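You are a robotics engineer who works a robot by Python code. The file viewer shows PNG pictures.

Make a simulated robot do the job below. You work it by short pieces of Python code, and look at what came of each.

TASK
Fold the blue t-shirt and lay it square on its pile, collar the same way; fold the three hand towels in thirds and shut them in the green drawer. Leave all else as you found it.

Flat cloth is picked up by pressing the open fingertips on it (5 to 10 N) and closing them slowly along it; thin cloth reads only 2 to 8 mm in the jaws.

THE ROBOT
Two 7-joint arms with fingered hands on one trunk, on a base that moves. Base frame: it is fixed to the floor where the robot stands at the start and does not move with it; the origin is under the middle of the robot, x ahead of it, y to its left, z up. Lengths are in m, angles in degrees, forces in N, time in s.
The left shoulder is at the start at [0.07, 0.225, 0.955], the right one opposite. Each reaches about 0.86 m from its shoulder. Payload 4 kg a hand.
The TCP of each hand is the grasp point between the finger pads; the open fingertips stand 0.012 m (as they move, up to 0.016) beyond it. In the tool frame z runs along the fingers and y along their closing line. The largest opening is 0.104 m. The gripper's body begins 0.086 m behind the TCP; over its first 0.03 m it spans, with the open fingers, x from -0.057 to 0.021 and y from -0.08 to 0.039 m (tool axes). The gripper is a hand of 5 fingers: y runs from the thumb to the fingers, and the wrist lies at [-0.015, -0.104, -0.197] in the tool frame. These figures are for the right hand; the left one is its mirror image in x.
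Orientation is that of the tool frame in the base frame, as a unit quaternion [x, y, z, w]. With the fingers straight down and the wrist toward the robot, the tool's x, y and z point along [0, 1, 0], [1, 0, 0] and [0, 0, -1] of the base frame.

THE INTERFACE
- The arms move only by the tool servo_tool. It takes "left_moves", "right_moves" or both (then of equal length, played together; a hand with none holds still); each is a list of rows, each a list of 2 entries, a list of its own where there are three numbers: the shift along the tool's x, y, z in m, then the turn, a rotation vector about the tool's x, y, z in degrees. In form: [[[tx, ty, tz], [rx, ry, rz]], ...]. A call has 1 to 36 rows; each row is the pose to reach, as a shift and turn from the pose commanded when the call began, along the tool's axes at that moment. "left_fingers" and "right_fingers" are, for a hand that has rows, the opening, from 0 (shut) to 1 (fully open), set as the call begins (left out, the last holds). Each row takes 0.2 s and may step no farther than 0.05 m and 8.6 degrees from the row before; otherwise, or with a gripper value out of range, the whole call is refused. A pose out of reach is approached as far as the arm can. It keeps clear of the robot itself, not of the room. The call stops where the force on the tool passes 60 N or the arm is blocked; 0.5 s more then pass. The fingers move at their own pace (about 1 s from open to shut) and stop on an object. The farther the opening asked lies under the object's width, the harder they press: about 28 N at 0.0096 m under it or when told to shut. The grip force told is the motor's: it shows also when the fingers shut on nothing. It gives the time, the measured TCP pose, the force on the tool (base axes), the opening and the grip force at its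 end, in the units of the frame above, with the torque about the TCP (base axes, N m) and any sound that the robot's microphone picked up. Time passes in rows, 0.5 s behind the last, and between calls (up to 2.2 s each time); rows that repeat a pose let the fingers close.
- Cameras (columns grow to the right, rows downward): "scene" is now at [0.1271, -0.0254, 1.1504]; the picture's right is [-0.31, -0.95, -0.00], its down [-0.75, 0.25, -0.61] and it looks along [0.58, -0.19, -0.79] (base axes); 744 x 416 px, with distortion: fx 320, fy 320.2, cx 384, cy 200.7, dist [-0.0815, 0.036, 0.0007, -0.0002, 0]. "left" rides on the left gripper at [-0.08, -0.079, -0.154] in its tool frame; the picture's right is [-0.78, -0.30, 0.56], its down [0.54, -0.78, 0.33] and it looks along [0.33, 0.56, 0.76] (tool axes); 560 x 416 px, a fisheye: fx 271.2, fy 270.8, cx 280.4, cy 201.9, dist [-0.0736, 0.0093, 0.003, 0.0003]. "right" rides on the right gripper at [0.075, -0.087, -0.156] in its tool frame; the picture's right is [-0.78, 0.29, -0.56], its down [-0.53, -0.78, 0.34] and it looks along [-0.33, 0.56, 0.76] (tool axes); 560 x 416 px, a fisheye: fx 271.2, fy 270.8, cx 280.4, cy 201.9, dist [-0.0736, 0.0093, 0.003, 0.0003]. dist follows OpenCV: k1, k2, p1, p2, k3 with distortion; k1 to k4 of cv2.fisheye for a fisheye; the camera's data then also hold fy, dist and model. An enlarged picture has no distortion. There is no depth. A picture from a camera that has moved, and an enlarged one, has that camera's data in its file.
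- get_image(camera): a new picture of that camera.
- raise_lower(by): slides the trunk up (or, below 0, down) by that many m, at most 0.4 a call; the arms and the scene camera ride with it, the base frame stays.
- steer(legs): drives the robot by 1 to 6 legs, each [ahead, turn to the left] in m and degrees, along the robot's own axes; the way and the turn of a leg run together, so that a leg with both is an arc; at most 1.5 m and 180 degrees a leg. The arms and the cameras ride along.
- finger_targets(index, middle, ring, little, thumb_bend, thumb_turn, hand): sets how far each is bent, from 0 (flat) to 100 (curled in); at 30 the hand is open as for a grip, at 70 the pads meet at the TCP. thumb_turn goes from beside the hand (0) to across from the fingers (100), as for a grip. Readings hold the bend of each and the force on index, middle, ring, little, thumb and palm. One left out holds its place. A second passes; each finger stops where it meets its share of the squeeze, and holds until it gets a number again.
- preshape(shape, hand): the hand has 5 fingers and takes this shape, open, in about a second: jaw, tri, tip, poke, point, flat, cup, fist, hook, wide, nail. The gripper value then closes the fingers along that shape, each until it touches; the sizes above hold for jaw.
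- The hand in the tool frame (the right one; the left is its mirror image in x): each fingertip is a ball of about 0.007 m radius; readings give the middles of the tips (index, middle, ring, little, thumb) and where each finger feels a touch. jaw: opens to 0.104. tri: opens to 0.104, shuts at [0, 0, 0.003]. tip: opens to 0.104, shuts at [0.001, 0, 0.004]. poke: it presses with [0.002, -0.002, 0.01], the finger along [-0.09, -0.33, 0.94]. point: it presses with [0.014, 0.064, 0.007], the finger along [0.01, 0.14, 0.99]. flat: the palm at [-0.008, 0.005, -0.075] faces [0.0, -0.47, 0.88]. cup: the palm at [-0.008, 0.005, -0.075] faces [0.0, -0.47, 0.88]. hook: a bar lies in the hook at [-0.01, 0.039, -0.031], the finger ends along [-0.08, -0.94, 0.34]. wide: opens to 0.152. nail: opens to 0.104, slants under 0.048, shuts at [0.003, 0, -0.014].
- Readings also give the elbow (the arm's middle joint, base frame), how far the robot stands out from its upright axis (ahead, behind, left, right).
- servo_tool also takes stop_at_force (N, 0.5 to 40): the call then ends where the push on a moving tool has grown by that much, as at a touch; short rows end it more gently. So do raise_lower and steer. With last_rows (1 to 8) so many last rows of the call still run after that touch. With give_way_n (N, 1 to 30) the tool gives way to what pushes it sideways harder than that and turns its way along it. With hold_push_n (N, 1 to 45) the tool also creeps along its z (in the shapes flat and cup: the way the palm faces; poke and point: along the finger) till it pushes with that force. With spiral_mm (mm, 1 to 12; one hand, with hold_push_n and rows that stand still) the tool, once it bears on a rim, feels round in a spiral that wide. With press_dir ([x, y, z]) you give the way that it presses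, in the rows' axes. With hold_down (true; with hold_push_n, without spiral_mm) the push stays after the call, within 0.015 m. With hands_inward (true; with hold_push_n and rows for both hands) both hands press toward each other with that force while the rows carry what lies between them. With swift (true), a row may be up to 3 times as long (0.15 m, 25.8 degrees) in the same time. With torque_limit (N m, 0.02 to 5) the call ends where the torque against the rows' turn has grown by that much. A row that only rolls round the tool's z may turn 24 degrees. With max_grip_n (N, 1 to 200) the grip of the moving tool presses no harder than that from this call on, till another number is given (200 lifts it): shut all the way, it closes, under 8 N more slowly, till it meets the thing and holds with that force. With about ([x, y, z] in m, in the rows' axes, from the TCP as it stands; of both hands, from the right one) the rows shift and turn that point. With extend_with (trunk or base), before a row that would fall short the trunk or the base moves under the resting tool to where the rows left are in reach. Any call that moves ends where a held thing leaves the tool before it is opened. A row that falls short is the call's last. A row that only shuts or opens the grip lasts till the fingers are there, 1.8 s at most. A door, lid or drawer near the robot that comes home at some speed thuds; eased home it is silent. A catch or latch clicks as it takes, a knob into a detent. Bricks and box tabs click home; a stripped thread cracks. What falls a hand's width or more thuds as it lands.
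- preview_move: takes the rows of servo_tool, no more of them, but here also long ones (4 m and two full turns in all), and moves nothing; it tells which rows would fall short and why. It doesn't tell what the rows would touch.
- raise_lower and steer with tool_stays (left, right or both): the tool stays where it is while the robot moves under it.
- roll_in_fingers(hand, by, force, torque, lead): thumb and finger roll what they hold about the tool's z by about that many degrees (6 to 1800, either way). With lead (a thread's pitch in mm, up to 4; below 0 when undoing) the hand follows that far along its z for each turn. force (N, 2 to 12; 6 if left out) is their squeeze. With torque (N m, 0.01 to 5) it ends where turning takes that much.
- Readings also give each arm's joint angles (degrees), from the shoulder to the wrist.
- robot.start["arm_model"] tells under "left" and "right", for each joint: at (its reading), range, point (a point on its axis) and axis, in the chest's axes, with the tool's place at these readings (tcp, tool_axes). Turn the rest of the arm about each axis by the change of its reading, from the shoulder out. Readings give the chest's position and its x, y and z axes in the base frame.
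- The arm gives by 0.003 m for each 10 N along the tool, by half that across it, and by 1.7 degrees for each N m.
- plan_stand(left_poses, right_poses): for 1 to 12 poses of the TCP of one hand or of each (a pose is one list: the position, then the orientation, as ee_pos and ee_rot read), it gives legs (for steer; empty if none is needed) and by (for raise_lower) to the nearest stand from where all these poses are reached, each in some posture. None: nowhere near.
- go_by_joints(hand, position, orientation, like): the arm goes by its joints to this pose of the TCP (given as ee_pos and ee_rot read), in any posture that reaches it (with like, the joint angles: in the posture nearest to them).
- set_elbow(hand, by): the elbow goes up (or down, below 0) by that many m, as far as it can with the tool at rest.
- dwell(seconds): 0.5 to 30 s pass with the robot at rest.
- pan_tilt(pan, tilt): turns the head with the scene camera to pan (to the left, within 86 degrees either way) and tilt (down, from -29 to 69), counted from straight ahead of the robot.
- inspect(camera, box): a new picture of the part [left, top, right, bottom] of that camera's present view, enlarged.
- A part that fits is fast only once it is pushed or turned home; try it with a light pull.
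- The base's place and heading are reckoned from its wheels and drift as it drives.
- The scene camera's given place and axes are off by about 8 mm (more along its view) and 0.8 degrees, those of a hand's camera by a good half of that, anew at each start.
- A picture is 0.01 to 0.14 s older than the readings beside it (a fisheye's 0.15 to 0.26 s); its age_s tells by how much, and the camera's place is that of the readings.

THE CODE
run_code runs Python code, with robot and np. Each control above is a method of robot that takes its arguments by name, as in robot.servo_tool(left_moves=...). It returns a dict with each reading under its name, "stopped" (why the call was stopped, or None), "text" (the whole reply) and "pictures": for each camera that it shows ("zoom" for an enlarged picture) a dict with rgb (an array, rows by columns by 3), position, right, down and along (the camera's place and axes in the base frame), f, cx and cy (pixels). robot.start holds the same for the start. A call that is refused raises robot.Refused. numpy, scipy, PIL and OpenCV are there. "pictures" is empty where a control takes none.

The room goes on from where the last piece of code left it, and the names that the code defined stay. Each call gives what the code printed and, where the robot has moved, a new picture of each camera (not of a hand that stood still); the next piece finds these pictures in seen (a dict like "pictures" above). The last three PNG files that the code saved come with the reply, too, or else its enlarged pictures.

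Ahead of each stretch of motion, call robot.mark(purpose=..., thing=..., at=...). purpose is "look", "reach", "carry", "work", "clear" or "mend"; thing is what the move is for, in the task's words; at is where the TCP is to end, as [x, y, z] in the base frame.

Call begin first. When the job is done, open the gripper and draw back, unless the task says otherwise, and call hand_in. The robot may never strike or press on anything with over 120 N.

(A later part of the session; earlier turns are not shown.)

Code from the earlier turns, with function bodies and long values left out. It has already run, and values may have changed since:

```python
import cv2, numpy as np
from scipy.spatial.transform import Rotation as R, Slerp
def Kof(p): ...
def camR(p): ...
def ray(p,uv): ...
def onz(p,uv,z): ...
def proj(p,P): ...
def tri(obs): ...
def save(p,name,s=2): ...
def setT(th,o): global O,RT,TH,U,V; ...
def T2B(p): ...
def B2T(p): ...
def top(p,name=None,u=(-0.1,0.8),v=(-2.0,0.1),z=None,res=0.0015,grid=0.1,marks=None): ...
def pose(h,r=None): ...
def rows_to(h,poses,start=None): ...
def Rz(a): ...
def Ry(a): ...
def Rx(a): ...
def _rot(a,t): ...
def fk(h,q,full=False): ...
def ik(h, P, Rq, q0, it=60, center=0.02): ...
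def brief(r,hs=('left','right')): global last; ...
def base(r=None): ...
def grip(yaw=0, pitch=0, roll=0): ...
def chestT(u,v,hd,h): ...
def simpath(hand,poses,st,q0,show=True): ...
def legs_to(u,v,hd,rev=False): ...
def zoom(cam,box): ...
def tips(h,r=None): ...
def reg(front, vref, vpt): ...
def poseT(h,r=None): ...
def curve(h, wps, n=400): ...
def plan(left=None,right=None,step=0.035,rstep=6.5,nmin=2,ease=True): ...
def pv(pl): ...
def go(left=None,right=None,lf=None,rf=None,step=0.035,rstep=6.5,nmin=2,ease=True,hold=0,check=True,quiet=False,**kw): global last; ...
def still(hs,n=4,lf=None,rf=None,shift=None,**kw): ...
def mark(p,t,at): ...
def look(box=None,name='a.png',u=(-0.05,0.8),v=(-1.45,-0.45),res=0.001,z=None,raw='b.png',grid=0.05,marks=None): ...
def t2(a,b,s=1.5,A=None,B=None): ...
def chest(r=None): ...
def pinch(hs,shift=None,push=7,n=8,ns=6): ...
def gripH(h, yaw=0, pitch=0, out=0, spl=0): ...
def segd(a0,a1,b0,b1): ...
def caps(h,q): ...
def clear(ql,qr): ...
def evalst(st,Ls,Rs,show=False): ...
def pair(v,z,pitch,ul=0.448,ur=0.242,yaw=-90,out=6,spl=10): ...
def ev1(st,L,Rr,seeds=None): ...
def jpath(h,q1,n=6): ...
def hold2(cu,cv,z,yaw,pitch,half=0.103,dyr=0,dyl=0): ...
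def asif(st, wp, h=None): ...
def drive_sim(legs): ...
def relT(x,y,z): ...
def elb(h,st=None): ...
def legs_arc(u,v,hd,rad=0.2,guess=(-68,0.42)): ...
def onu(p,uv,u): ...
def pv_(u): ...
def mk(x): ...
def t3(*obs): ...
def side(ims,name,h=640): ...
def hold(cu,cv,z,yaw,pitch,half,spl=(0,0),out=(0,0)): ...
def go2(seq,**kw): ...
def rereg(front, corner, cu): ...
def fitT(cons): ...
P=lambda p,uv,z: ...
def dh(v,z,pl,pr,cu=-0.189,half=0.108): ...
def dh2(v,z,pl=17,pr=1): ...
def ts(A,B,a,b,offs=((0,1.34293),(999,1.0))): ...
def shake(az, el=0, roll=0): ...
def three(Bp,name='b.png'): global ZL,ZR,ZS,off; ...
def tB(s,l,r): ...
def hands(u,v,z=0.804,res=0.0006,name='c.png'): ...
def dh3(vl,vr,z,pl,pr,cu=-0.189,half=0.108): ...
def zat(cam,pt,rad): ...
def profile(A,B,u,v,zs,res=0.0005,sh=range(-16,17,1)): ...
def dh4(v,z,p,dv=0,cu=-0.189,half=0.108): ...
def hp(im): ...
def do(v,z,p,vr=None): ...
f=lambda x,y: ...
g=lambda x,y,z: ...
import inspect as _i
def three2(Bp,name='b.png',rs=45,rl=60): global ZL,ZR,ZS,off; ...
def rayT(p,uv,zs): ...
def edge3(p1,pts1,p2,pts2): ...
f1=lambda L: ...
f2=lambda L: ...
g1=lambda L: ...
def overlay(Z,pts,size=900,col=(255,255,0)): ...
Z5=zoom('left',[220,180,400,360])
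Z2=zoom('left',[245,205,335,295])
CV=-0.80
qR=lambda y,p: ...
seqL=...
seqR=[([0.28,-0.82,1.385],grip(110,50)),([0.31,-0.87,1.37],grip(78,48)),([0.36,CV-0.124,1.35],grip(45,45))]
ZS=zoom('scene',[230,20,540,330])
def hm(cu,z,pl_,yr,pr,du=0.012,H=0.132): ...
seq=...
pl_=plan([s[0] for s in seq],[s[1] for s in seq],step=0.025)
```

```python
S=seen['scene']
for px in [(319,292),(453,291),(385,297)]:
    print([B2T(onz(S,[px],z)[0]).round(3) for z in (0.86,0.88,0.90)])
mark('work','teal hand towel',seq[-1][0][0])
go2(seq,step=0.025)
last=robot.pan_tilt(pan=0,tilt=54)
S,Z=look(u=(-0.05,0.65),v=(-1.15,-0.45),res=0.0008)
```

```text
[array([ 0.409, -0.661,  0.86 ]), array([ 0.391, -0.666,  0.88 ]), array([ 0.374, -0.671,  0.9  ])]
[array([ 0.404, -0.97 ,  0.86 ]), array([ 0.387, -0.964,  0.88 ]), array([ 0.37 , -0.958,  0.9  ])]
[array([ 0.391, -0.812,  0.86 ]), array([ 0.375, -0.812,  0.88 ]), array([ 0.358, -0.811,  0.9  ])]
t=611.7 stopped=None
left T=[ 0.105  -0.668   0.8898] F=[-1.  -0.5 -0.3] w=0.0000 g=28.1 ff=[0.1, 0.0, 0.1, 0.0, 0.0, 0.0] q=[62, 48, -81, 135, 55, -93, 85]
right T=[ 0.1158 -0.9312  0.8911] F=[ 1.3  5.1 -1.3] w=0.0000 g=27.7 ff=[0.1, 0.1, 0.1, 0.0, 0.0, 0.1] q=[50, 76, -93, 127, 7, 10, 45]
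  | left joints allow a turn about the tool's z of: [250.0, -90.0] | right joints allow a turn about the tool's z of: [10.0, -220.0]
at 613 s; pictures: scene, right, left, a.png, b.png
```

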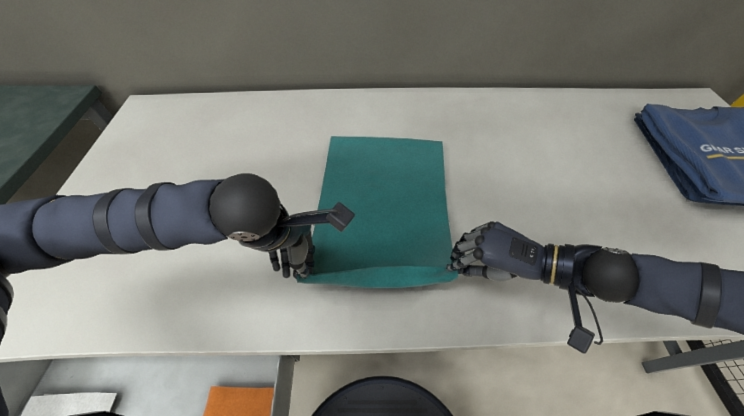

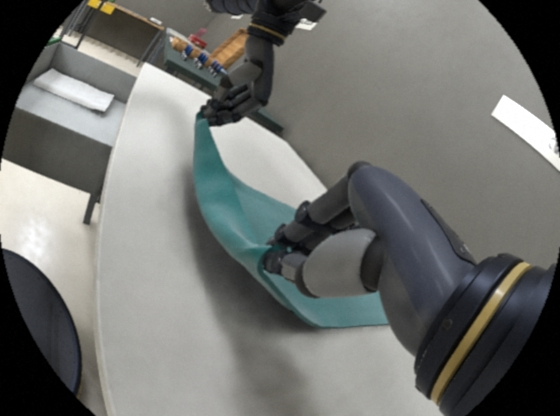

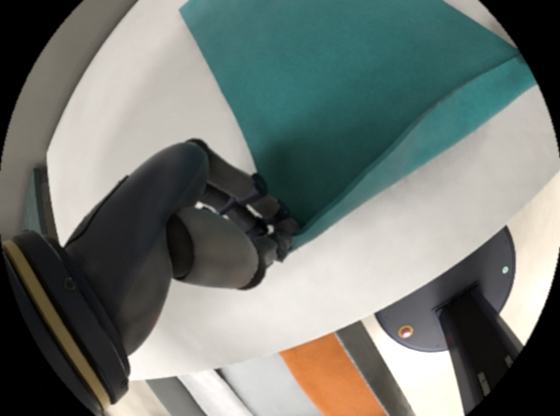

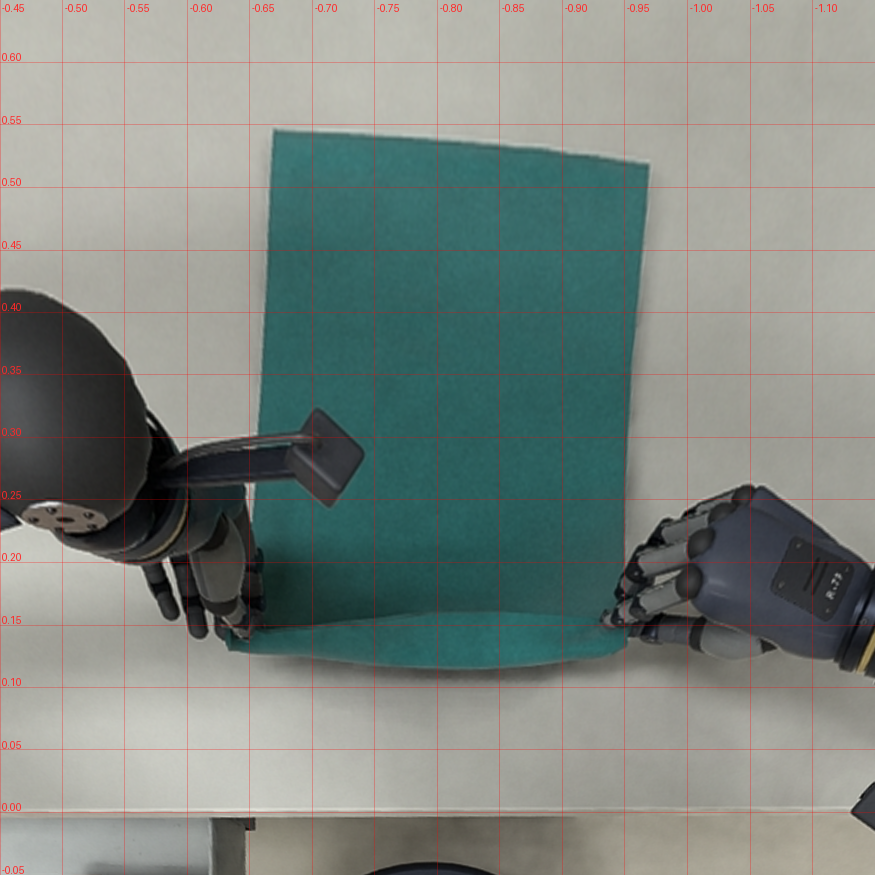

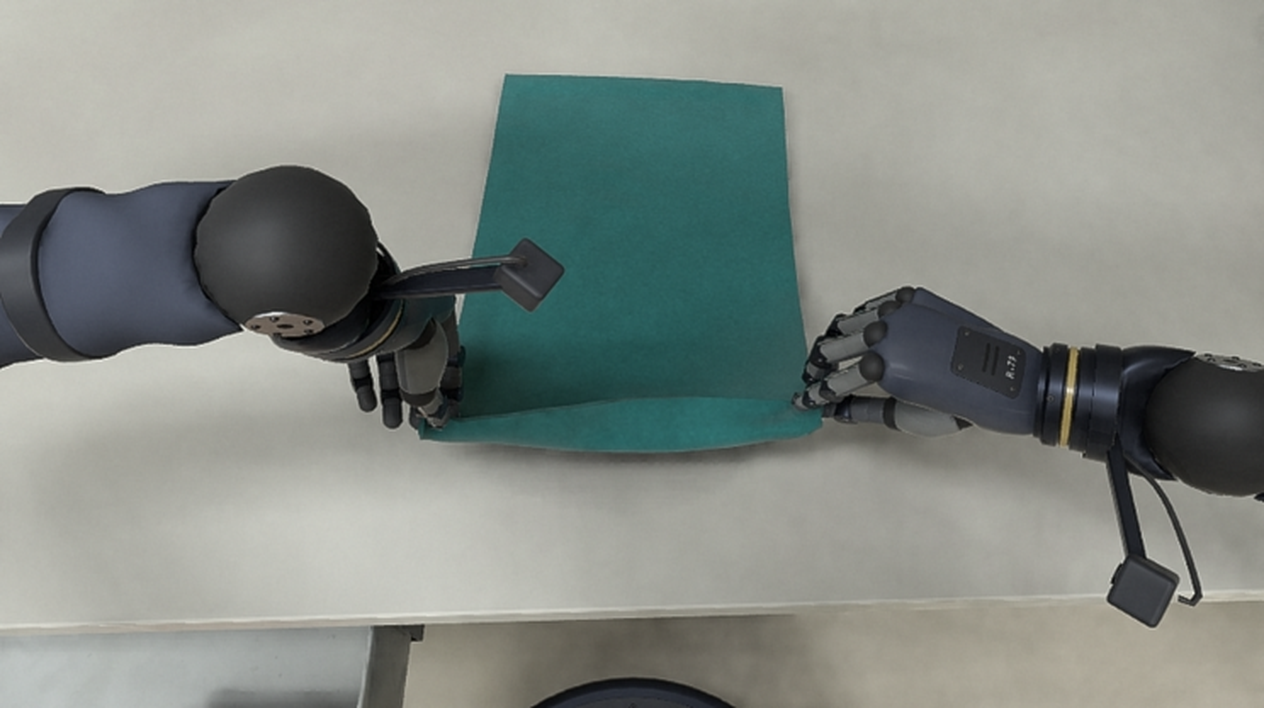

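```python
Lw=[([0.158,-0.670,0.906],grip(-1,-24)),([0.232,-0.673,0.906],grip(-3,-27)),([0.297,-0.677,0.872],grip(-4,-32)),([0.330,-0.679,0.834],grip(-4,-35))]
Rw=[([0.163,-0.934,0.906],grip(62,36)),([0.230,-0.937,0.906],grip(56,40)),([0.290,-0.940,0.874],grip(50,44)),([0.322,-0.942,0.838],grip(45,45))]
mark('work','teal hand towel',Lw[-1][0])
go(Lw,Rw,step=0.022)
S,Z=look(u=(0.05,0.65),v=(-1.15,-0.45),res=0.0007)
hands((0.15,0.45),(-1.02,-0.60),z=0.815,res=0.0005)
```

```text
t=616.7 stopped=None
left T=[ 0.3311 -0.6781  0.8349] F=[-1.   1.3 -2. ] w=0.0000 g=28.0 ff=[0.0, 0.1, 0.0, 0.0, 0.1, 0.0] q=[67, 24, -78, 68, 69, -83, 41]
right T=[ 0.3218 -0.9422  0.8384] F=[-0.1  4.7 -0.7] w=0.0000 g=28.1 ff=[0.1, 0.0, 0.0, 0.0, 0.1, 0.0] q=[30, 50, -62, 92, 19, 13, 32]
  | left joints allow a turn about the tool's z of: [70.0, -70.0] | right joints allow a turn about the tool's z of: [80.0, -250.0]
at 617 s; pictures: scene, right, left, a.png, b.png, c.png
```

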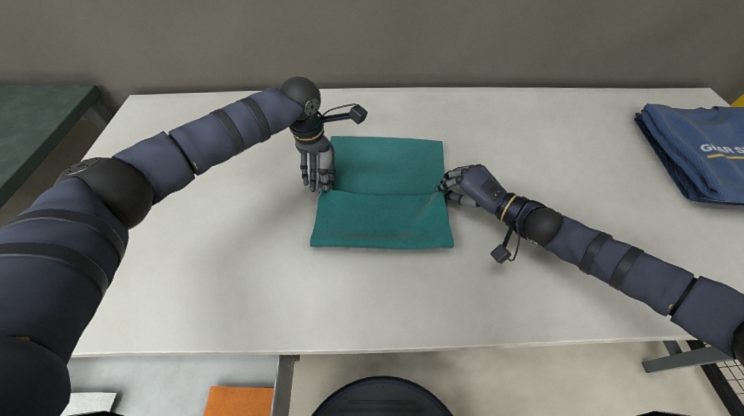

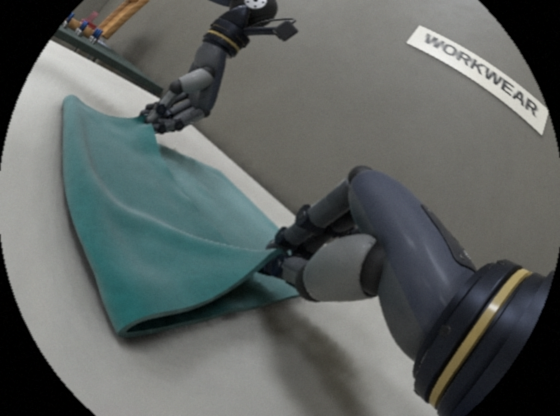

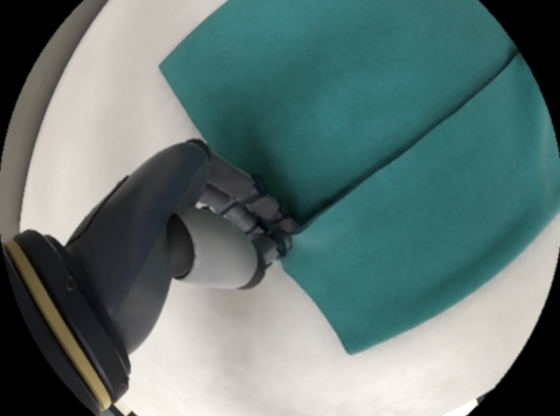

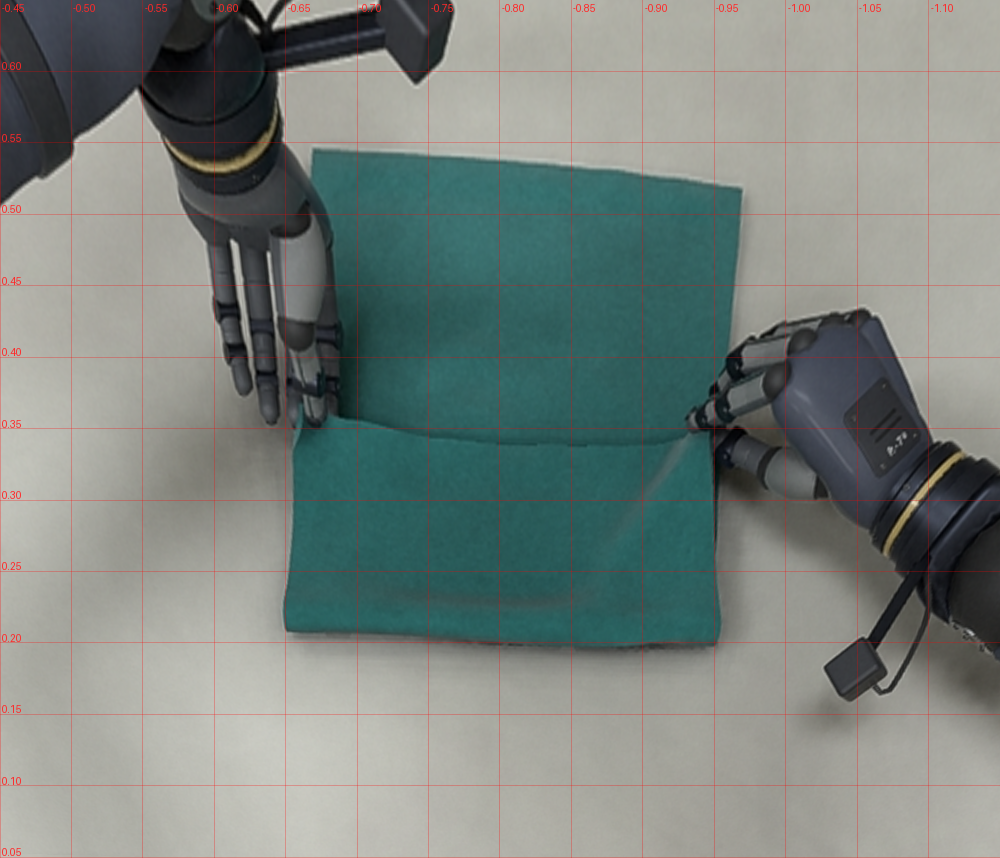

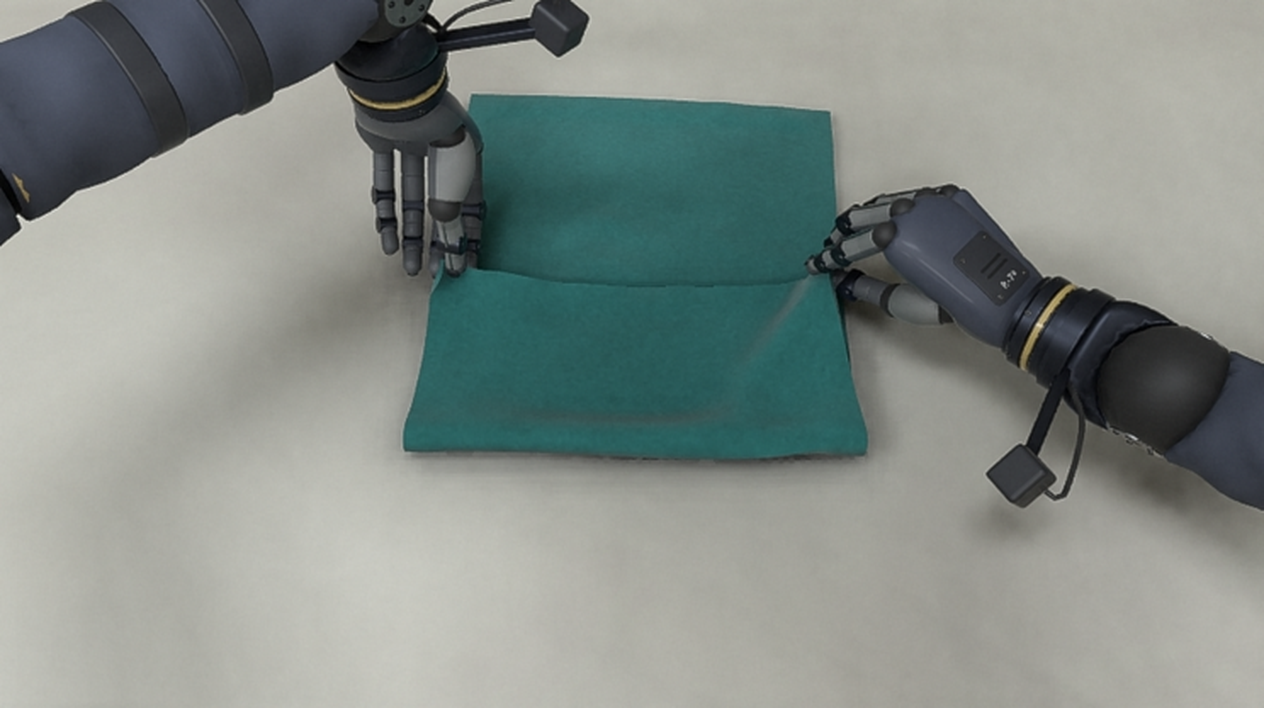

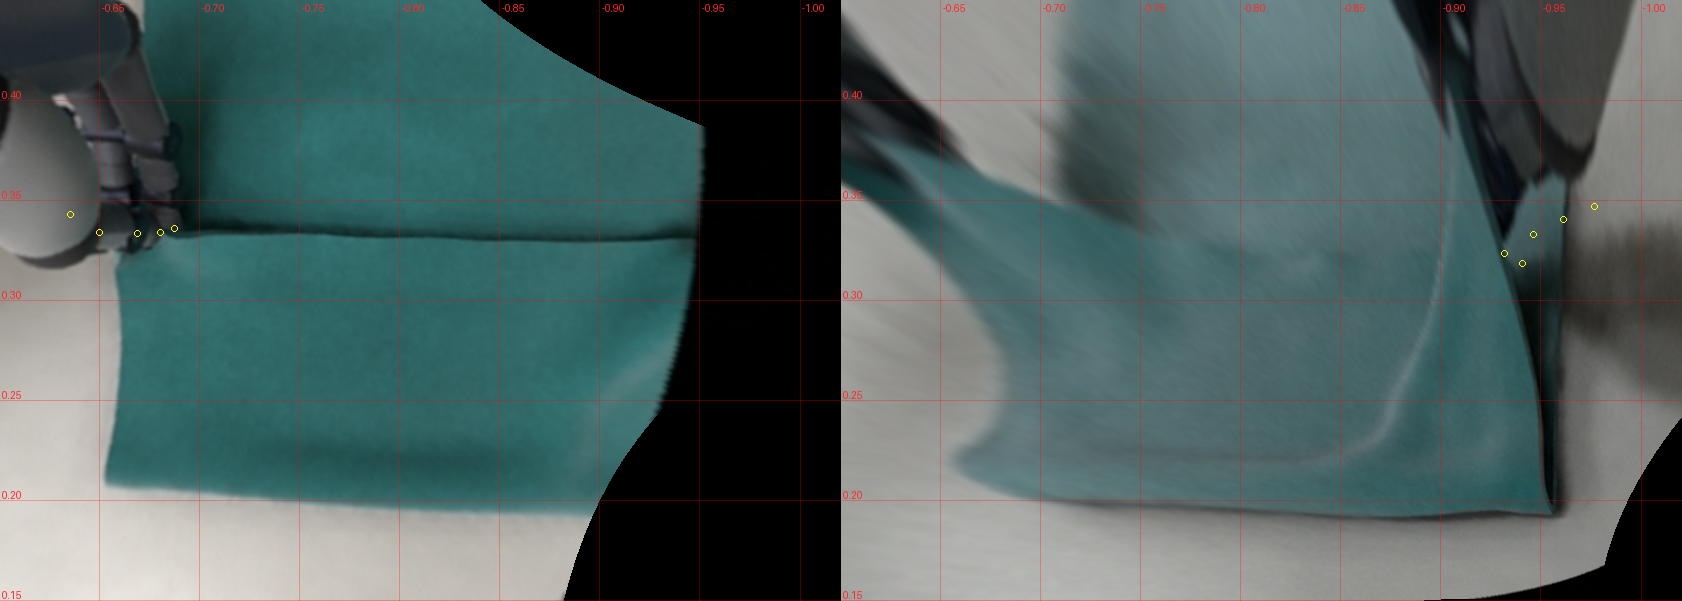

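```python
mark('work','teal hand towel',[0.352,-0.680,0.832])
go([([0.352,-0.6795,0.832],grip(-4,-35))],[([0.329,-0.943,0.837],grip(45,45))],step=0.012,nmin=2,quiet=True)
mark('clear','teal hand towel',[0.41,-0.672,0.865])
go([([0.365,-0.678,0.834],grip(-4,-35)),([0.392,-0.673,0.845],grip(-4,-32)),([0.42,-0.675,0.872],grip(-4,-24))],
   [([0.334,-0.952,0.838],grip(45,45)),([0.345,-0.982,0.845],grip(42,42)),([0.375,-0.995,0.875],grip(33,33))],lf=0.35,rf=0.35,step=0.014)
S,Z=look(u=(0.05,0.65),v=(-1.15,-0.45),res=0.0007)
```

```text
t=620.8 stopped=None
left T=[ 0.4187 -0.6753  0.8713] F=[-0.3  1.1  1.8] w=0.0376 g=0.0 ff=[0.0, 0.1, 0.0, 0.1, 0.0, 0.1] q=[73, 19, -77, 55, 66, -76, 33]
right T=[ 0.375  -0.995   0.8756] F=[ 0.3  3.5 -1.2] w=0.0353 g=0.1 ff=[0.1, 0.0, 0.0, 0.0, 0.1, 0.1] q=[47, 55, -71, 95, 23, -7, 42]
  | left joints allow a turn about the tool's z of: [50.0, -60.0] | right joints allow a turn about the tool's z of: [170.0, -290.0]
at 621 s; pictures: scene, right, left, a.png, b.png
```

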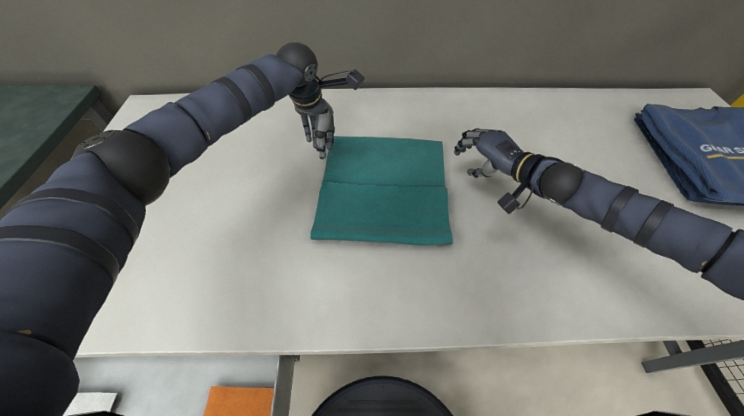

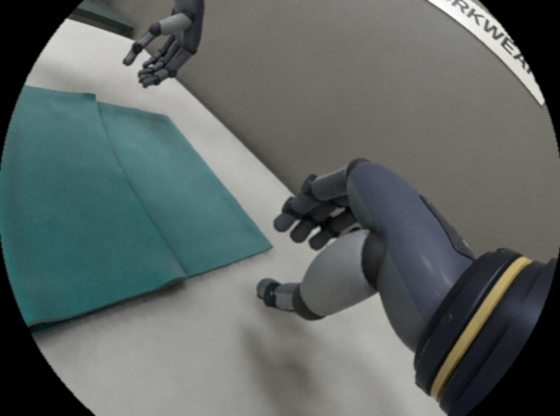

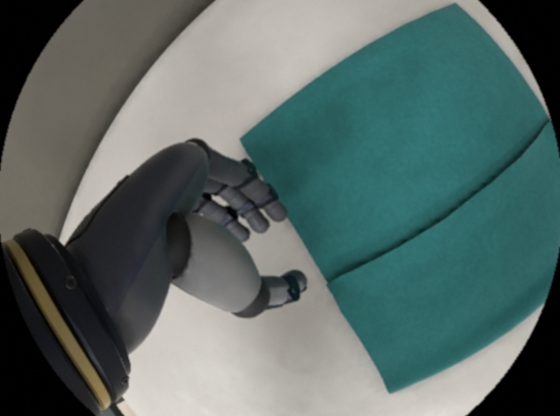

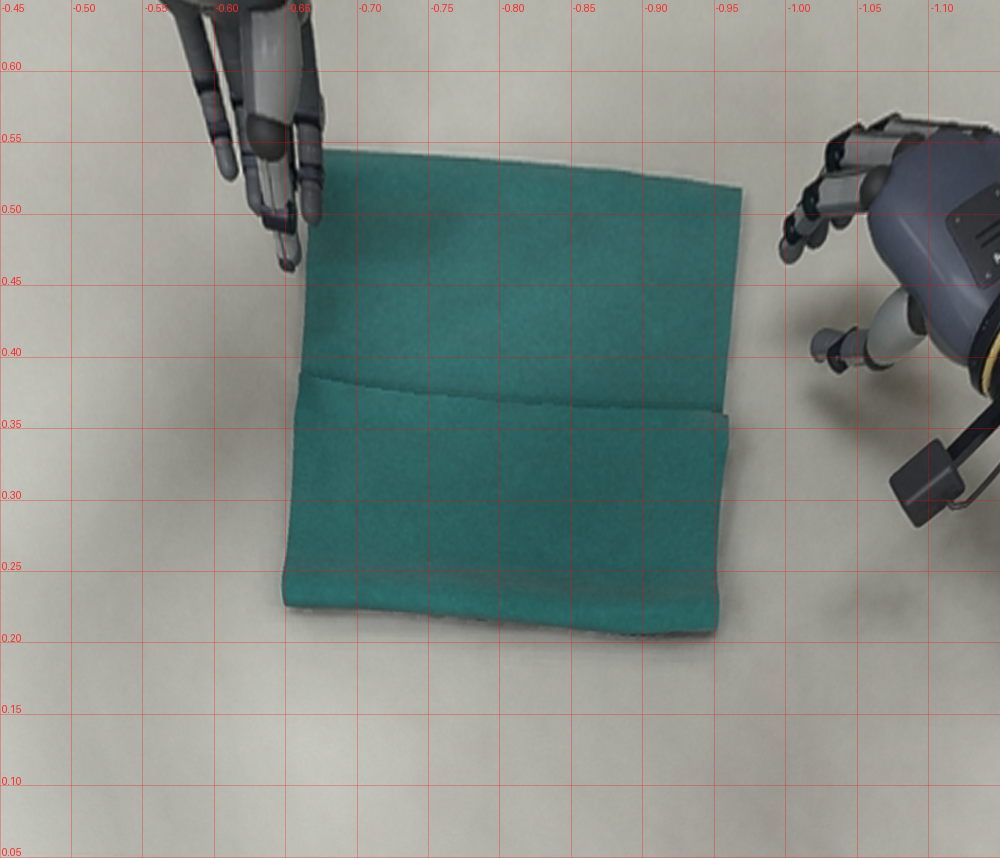

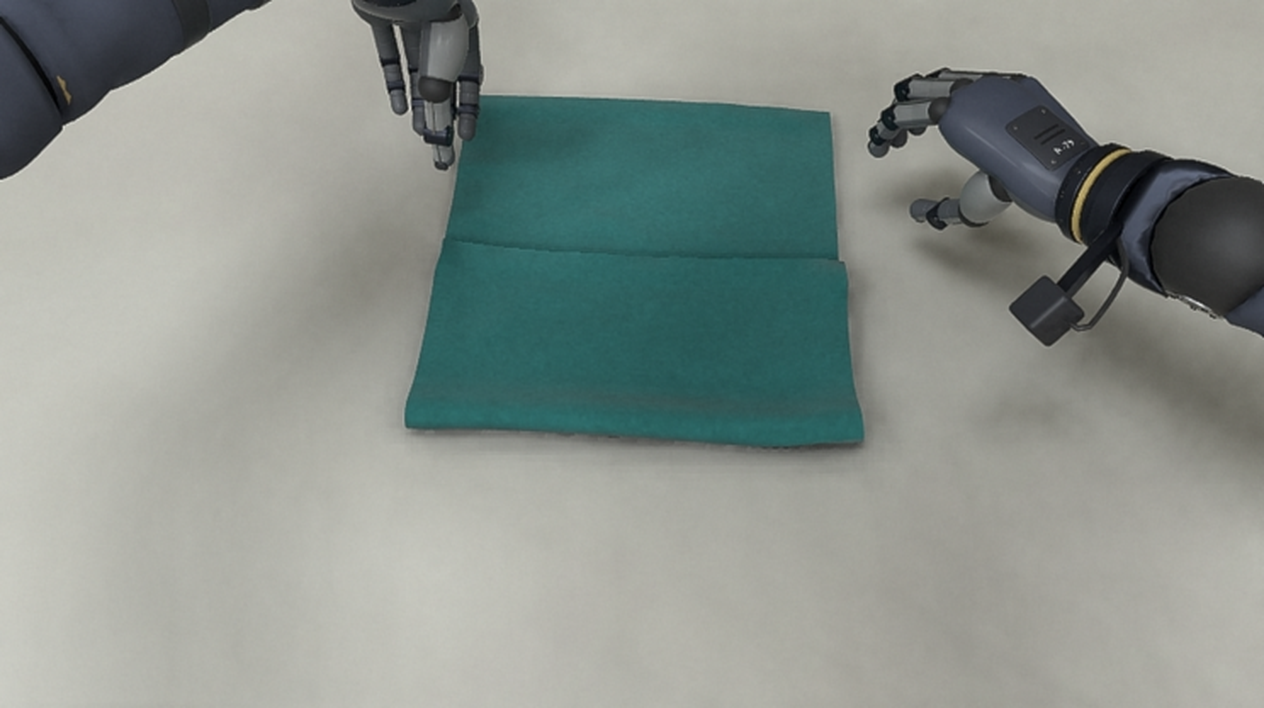

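```python
yw=-5
Lw=[([0.475,-0.684,0.868],grip(yw,-10)),([0.508,-0.690,0.845],grip(yw,-1)),([0.515,-0.691,0.821],grip(yw,1))]
Rw=[([0.44,-0.972,0.880],grip(14,16)),([0.484,-0.947,0.848],grip(-2,3)),([0.491,-0.943,0.821],grip(yw,1))]
mark('reach','teal hand towel',Lw[-1][0])
go(Lw,Rw,step=0.022,rstep=6)
print(B2T(tips('left')).round(3),B2T(tips('right')).round(3))
hands((0.40,0.60),(-1.02,-0.62),z=0.804,res=0.0005)
```

```text
t=623.5 stopped=None
left T=[ 0.5154 -0.6902  0.8206] F=[-1.7  1.5  1.5] w=0.0376 g=0.1 ff=[0.0, 0.0, 0.1, 0.1, 0.1, 0.1] q=[68, 12, -80, 42, 49, -45, 37]
right T=[ 0.4905 -0.9428  0.8202] F=[-1.3 -0.4 -0.3] w=0.0353 g=0.1 ff=[0.1, 0.0, 0.0, 0.0, 0.1, 0.1] q=[64, 15, -73, 51, 36, -54, 49]
  | left joints allow a turn about the tool's z of: [20.0, -40.0] | right joints allow a turn about the tool's z of: [50.0, -50.0]
[[ 0.54  -0.699  0.817]
 [ 0.542 -0.681  0.817]
 [ 0.544 -0.665  0.821]
 [ 0.547 -0.65   0.833]
 [ 0.49  -0.688  0.817]] [[ 0.517 -0.939  0.816]
 [ 0.515 -0.956  0.817]
 [ 0.514 -0.972  0.82 ]
 [ 0.514 -0.987  0.833]
 [ 0.464 -0.94   0.816]]
at 623 s; pictures: scene, right, left, c.png
```

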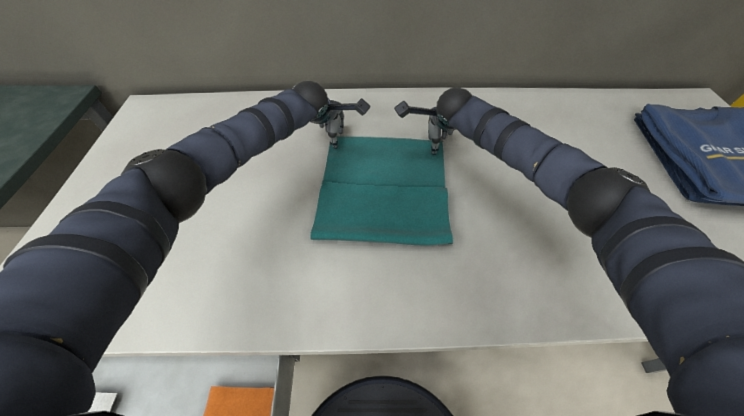

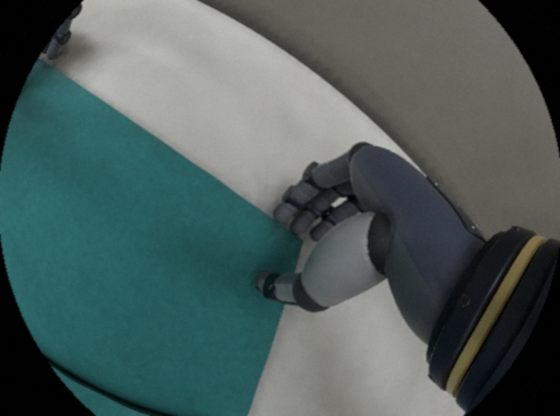

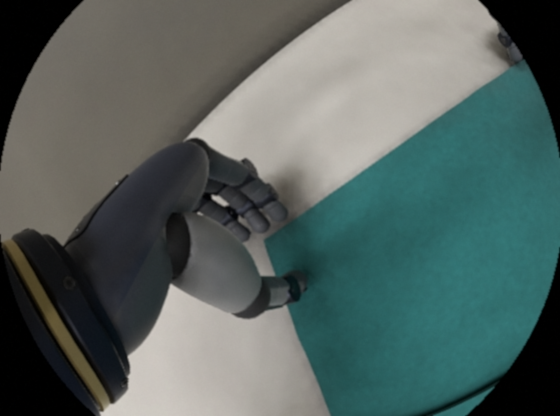

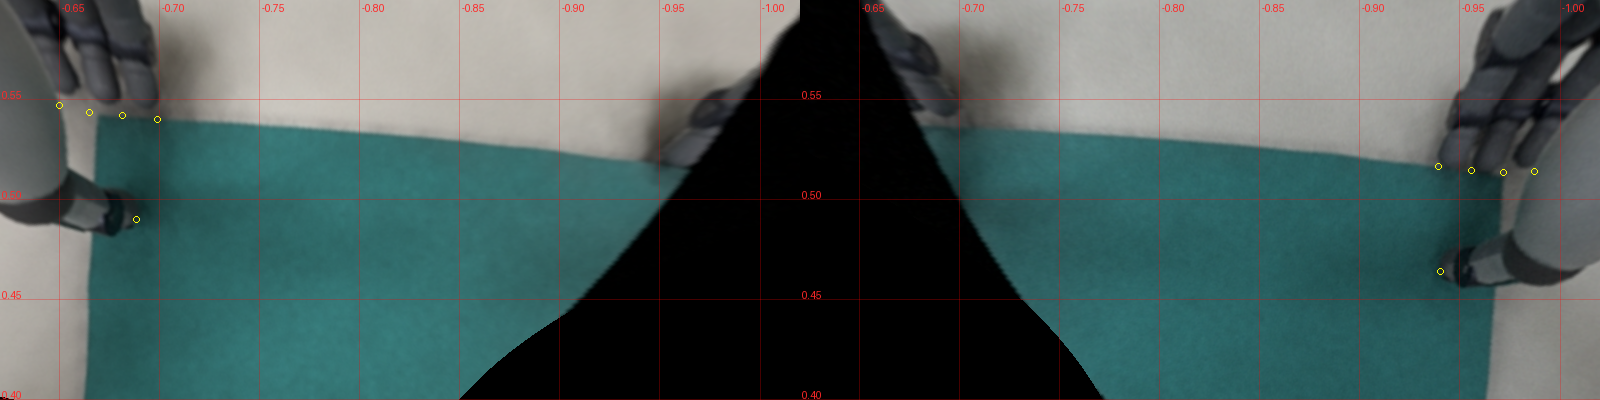

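```python
hs=('left','right')
mark('reach','teal hand towel',[0.499,-0.690,0.812])
last=still(hs,n=6,shift={'left':[-0.003,0,0],'right':[-0.003,-0.003,0]},hold_push_n=7)
last=pinch(hs,shift={'left':[-0.013,0.001,0],'right':[-0.013,0.001,0]})
ZL=zat('left',poseT('left')[0],70); ZR=zat('right',poseT('right')[0],70); side([ZL,ZR],'b.png',600)
```

```text
t=625.2 stopped=None
left T=[ 0.5121 -0.6907  0.8139] F=[-0.9  0.8  5.4] w=0.0376 g=0.1 ff=[0.0, 0.0, 0.0, 0.1, 0.0, 0.0] q=[67, 12, -80, 42, 48, -44, 38]
right T=[ 0.4879 -0.9452  0.8152] F=[1.7 1.5 5.9] w=0.0361 g=0.0 ff=[0.0, 0.0, 0.0, 0.1, 0.0, 0.0] q=[63, 16, -72, 51, 36, -53, 49]
  | left joints allow a turn about the tool's z of: [20.0, -40.0] | right joints allow a turn about the tool's z of: [50.0, -50.0]
t=627.3 stopped=None
left T=[ 0.4999 -0.6904  0.8142] F=[ 0.5 -1.5  8.5] w=0.0000 g=6.6 ff=[0.0, 0.1, 0.0, 0.1, 0.0, 0.0] q=[66, 15, -80, 48, 45, -46, 42]
right T=[ 0.4749 -0.9443  0.8161] F=[-0.7  1.3  6.9] w=0.0000 g=7.5 ff=[0.0, 0.0, 0.0, 0.1, 0.0, 0.0] q=[62, 18, -73, 57, 34, -55, 52]
  | left joints allow a turn about the tool's z of: [30.0, -50.0] | right joints allow a turn about the tool's z of: [50.0, -60.0]
at 627 s; pictures: scene, right, left, b.png
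```

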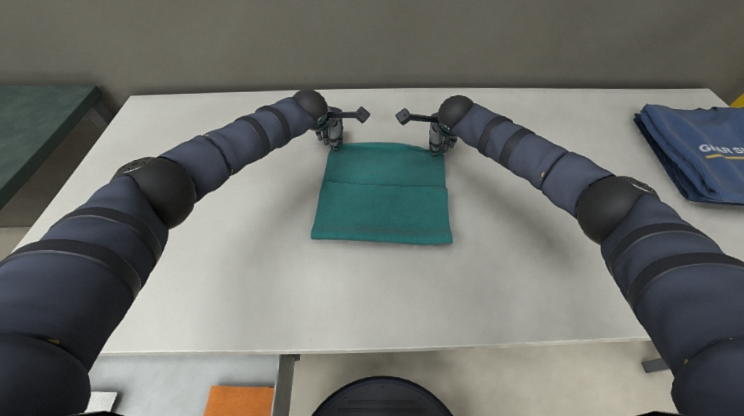

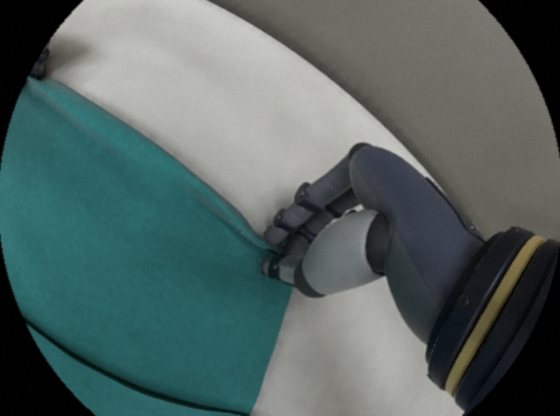

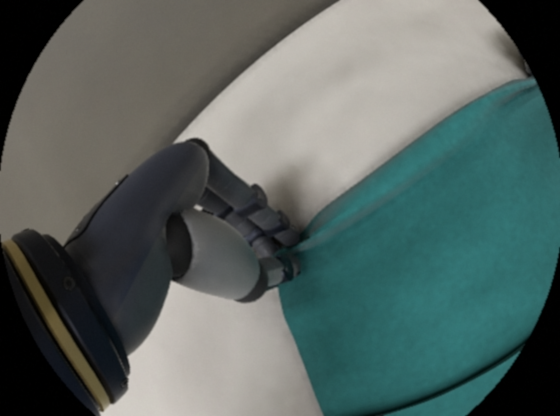

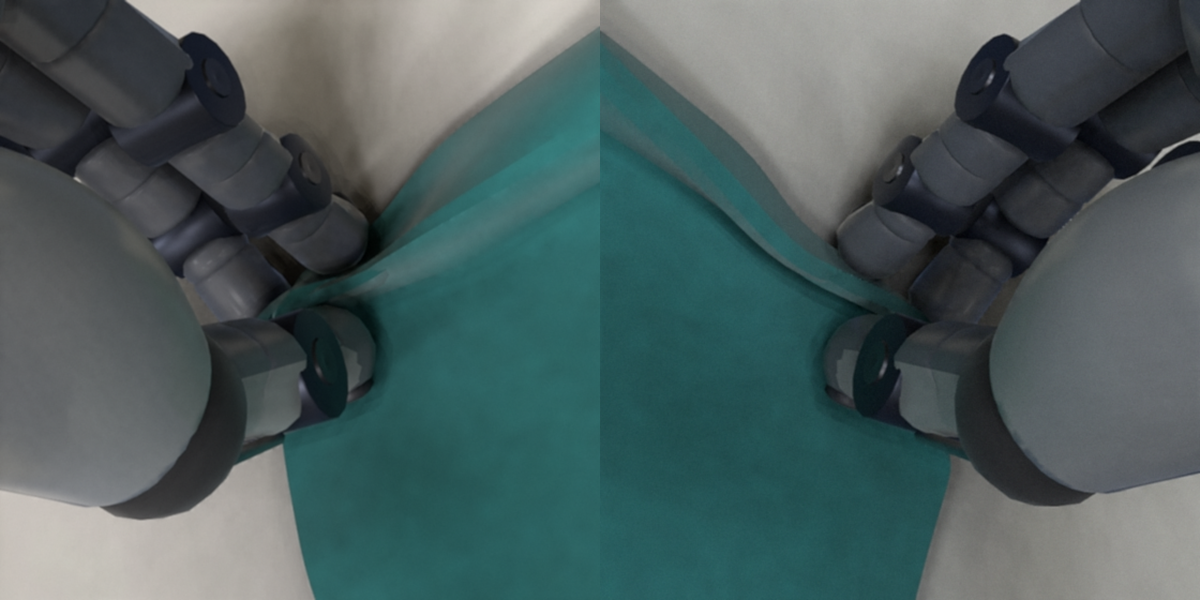

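```python
Hh=0.1275
seq=[hold(0.468,-0.8155,0.86,-5.2,1,Hh),hold(0.419,-0.8125,0.897,-4.8,5,Hh),hold(0.363,-0.809,0.907,-4.2,14,Hh),hold(0.307,-0.806,0.885,-3.7,25,Hh),hold(0.270,-0.804,0.847,-3.3,34,Hh)]
mark('work','teal hand towel',seq[-1][0][0])
go2(seq,step=0.02,lf=0,rf=0,max_grip_n=28)
S,Z=look(u=(0.05,0.55),v=(-1.10,-0.50),res=0.0006)
hands((0.15,0.45),(-1.02,-0.60),z=0.815,res=0.0005)
```

```text
t=631.6 stopped=None
left T=[ 0.2773 -0.6774  0.8423] F=[-1.2  0.1  3.1] w=0.0000 g=28.4 ff=[0.1, 0.1, 0.1, 0.1, 0.0, 0.0] q=[42, 44, -88, 118, -28, -73, 96]
right T=[ 0.2632 -0.9327  0.8412] F=[-0.7  3.2 -0.8] w=0.0000 g=28.6 ff=[0.0, 0.1, 0.0, 0.1, 0.0, 0.0] q=[38, 42, -84, 118, -30, -78, 94]
  | left joints allow a turn about the tool's z of: [100.0, -110.0] | right joints allow a turn about the tool's z of: [100.0, -110.0]
at 632 s; pictures: scene, right, left, a.png, b.png, c.png
```

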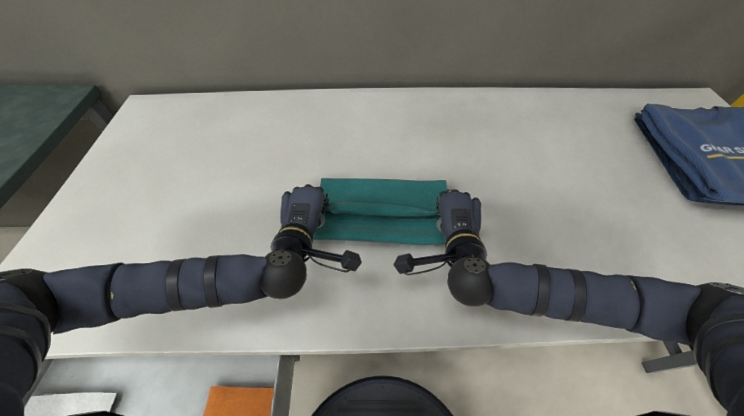

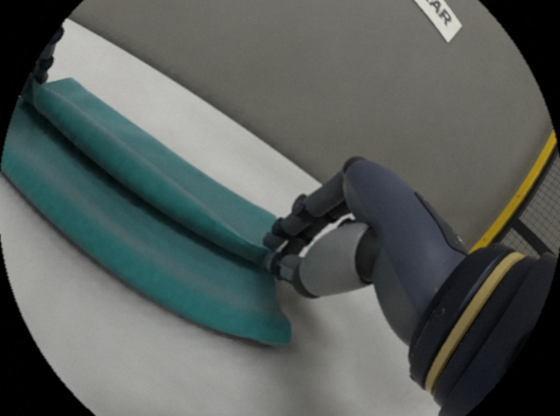

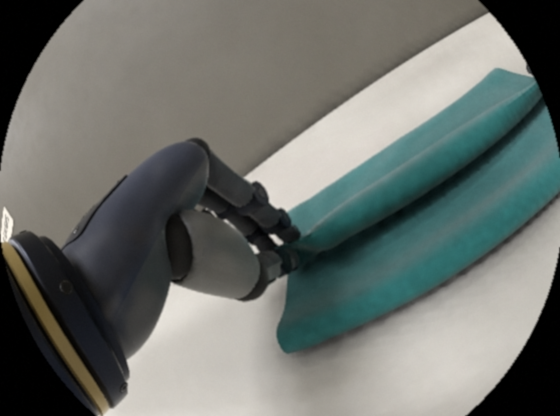

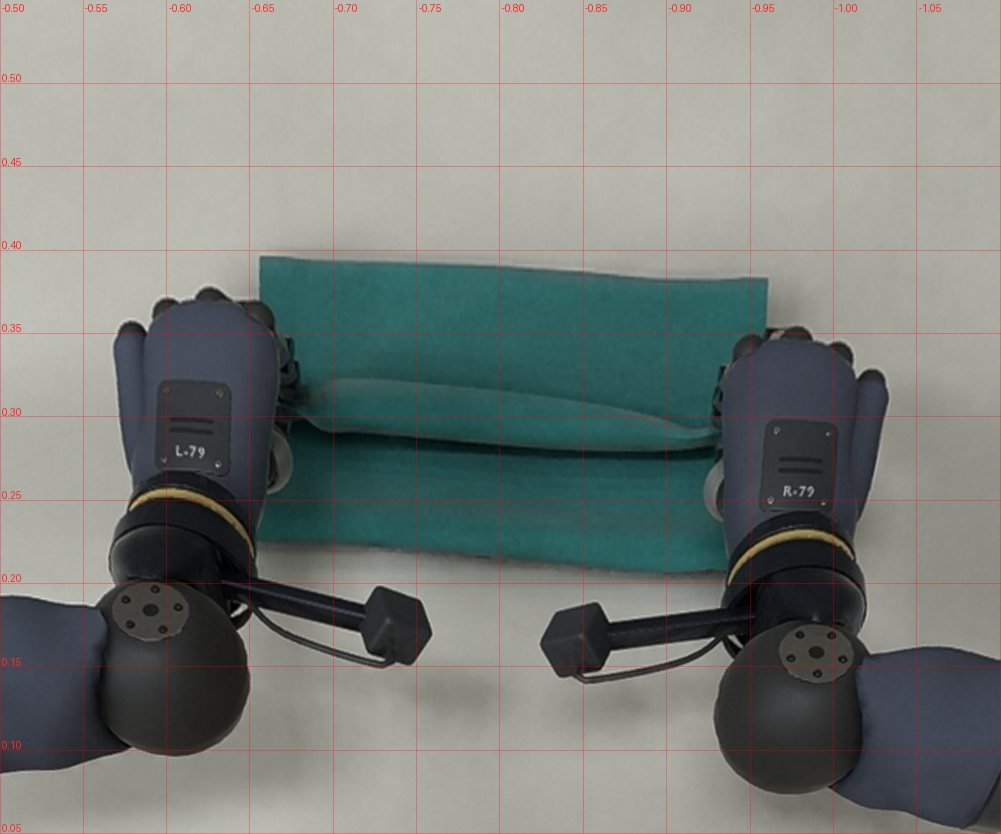

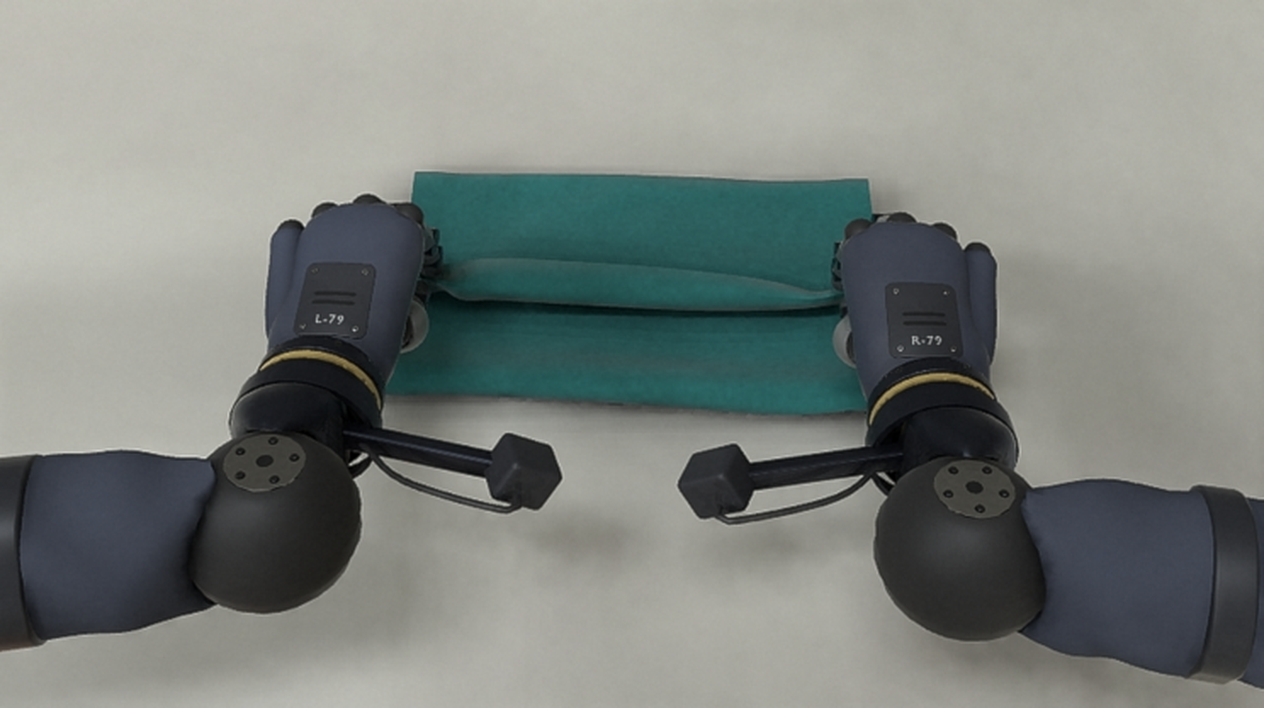

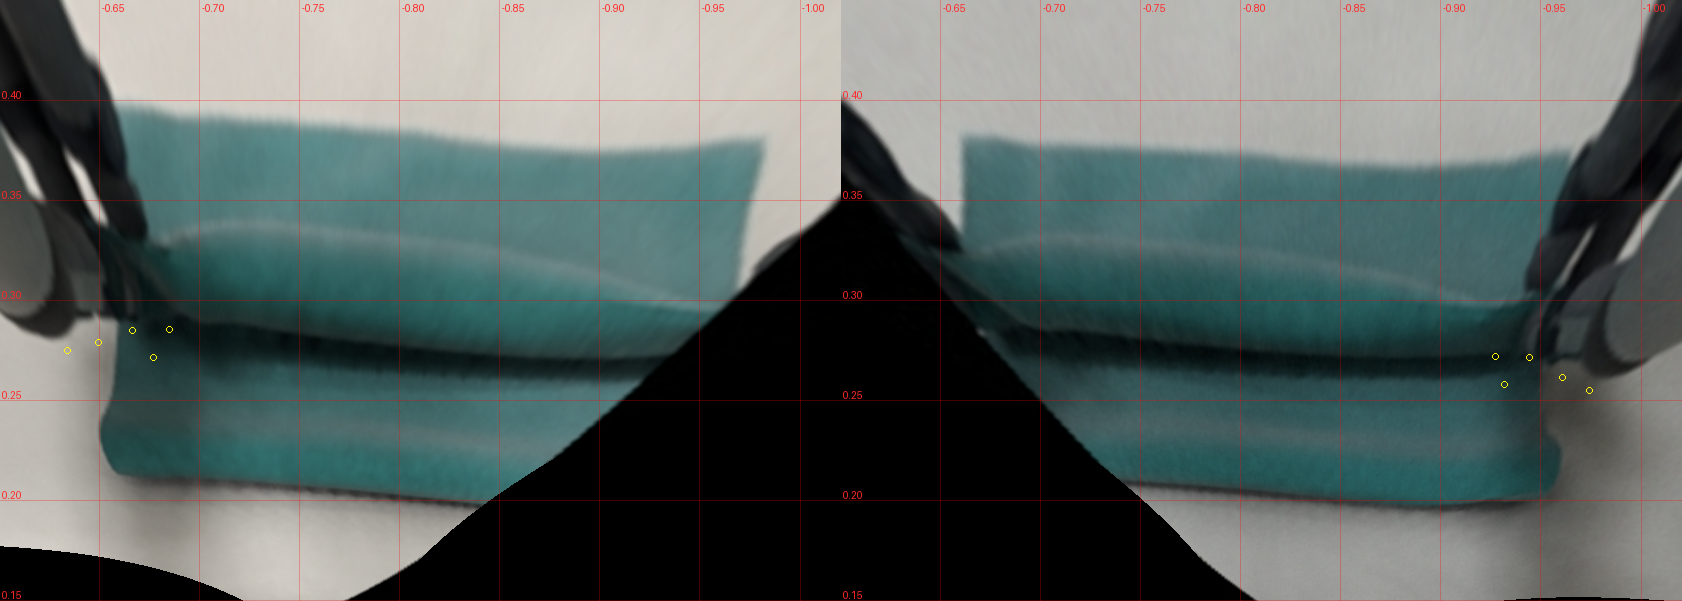

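```python
seq=[hold(0.258,-0.8035,0.846,-3.3,34,Hh),hold(0.232,-0.802,0.856,-3.3,30,Hh),hold(0.205,-0.8005,0.878,-3.3,22,Hh-0.004)]
mark('clear','teal hand towel',seq[-1][0][0])
go2(seq,step=0.012,lf=0.33,rf=0.33)
S,Z=look(u=(0.05,0.55),v=(-1.10,-0.50),res=0.0006)
hands((0.15,0.45),(-1.02,-0.60),z=0.815,res=0.0005)
```

```text
t=633.8 stopped=None
left T=[ 0.2116 -0.677   0.8778] F=[-0.7 -0.4  1.5] w=0.0345 g=0.0 ff=[0.0, 0.1, 0.1, 0.1, 0.1, 0.1] q=[45, 48, -86, 134, -12, -83, 87]
right T=[ 0.1976 -0.9233  0.8783] F=[-1.6  1.4 -0.6] w=0.0364 g=0.0 ff=[0.0, 0.0, 0.0, 0.0, 0.0, 0.1] q=[40, 43, -82, 134, -14, -91, 85]
  | left joints allow a turn about the tool's z of: [90.0, -80.0] | right joints allow a turn about the tool's z of: [70.0, -100.0]
at 634 s; pictures: scene, right, left, a.png, b.png, c.png
```

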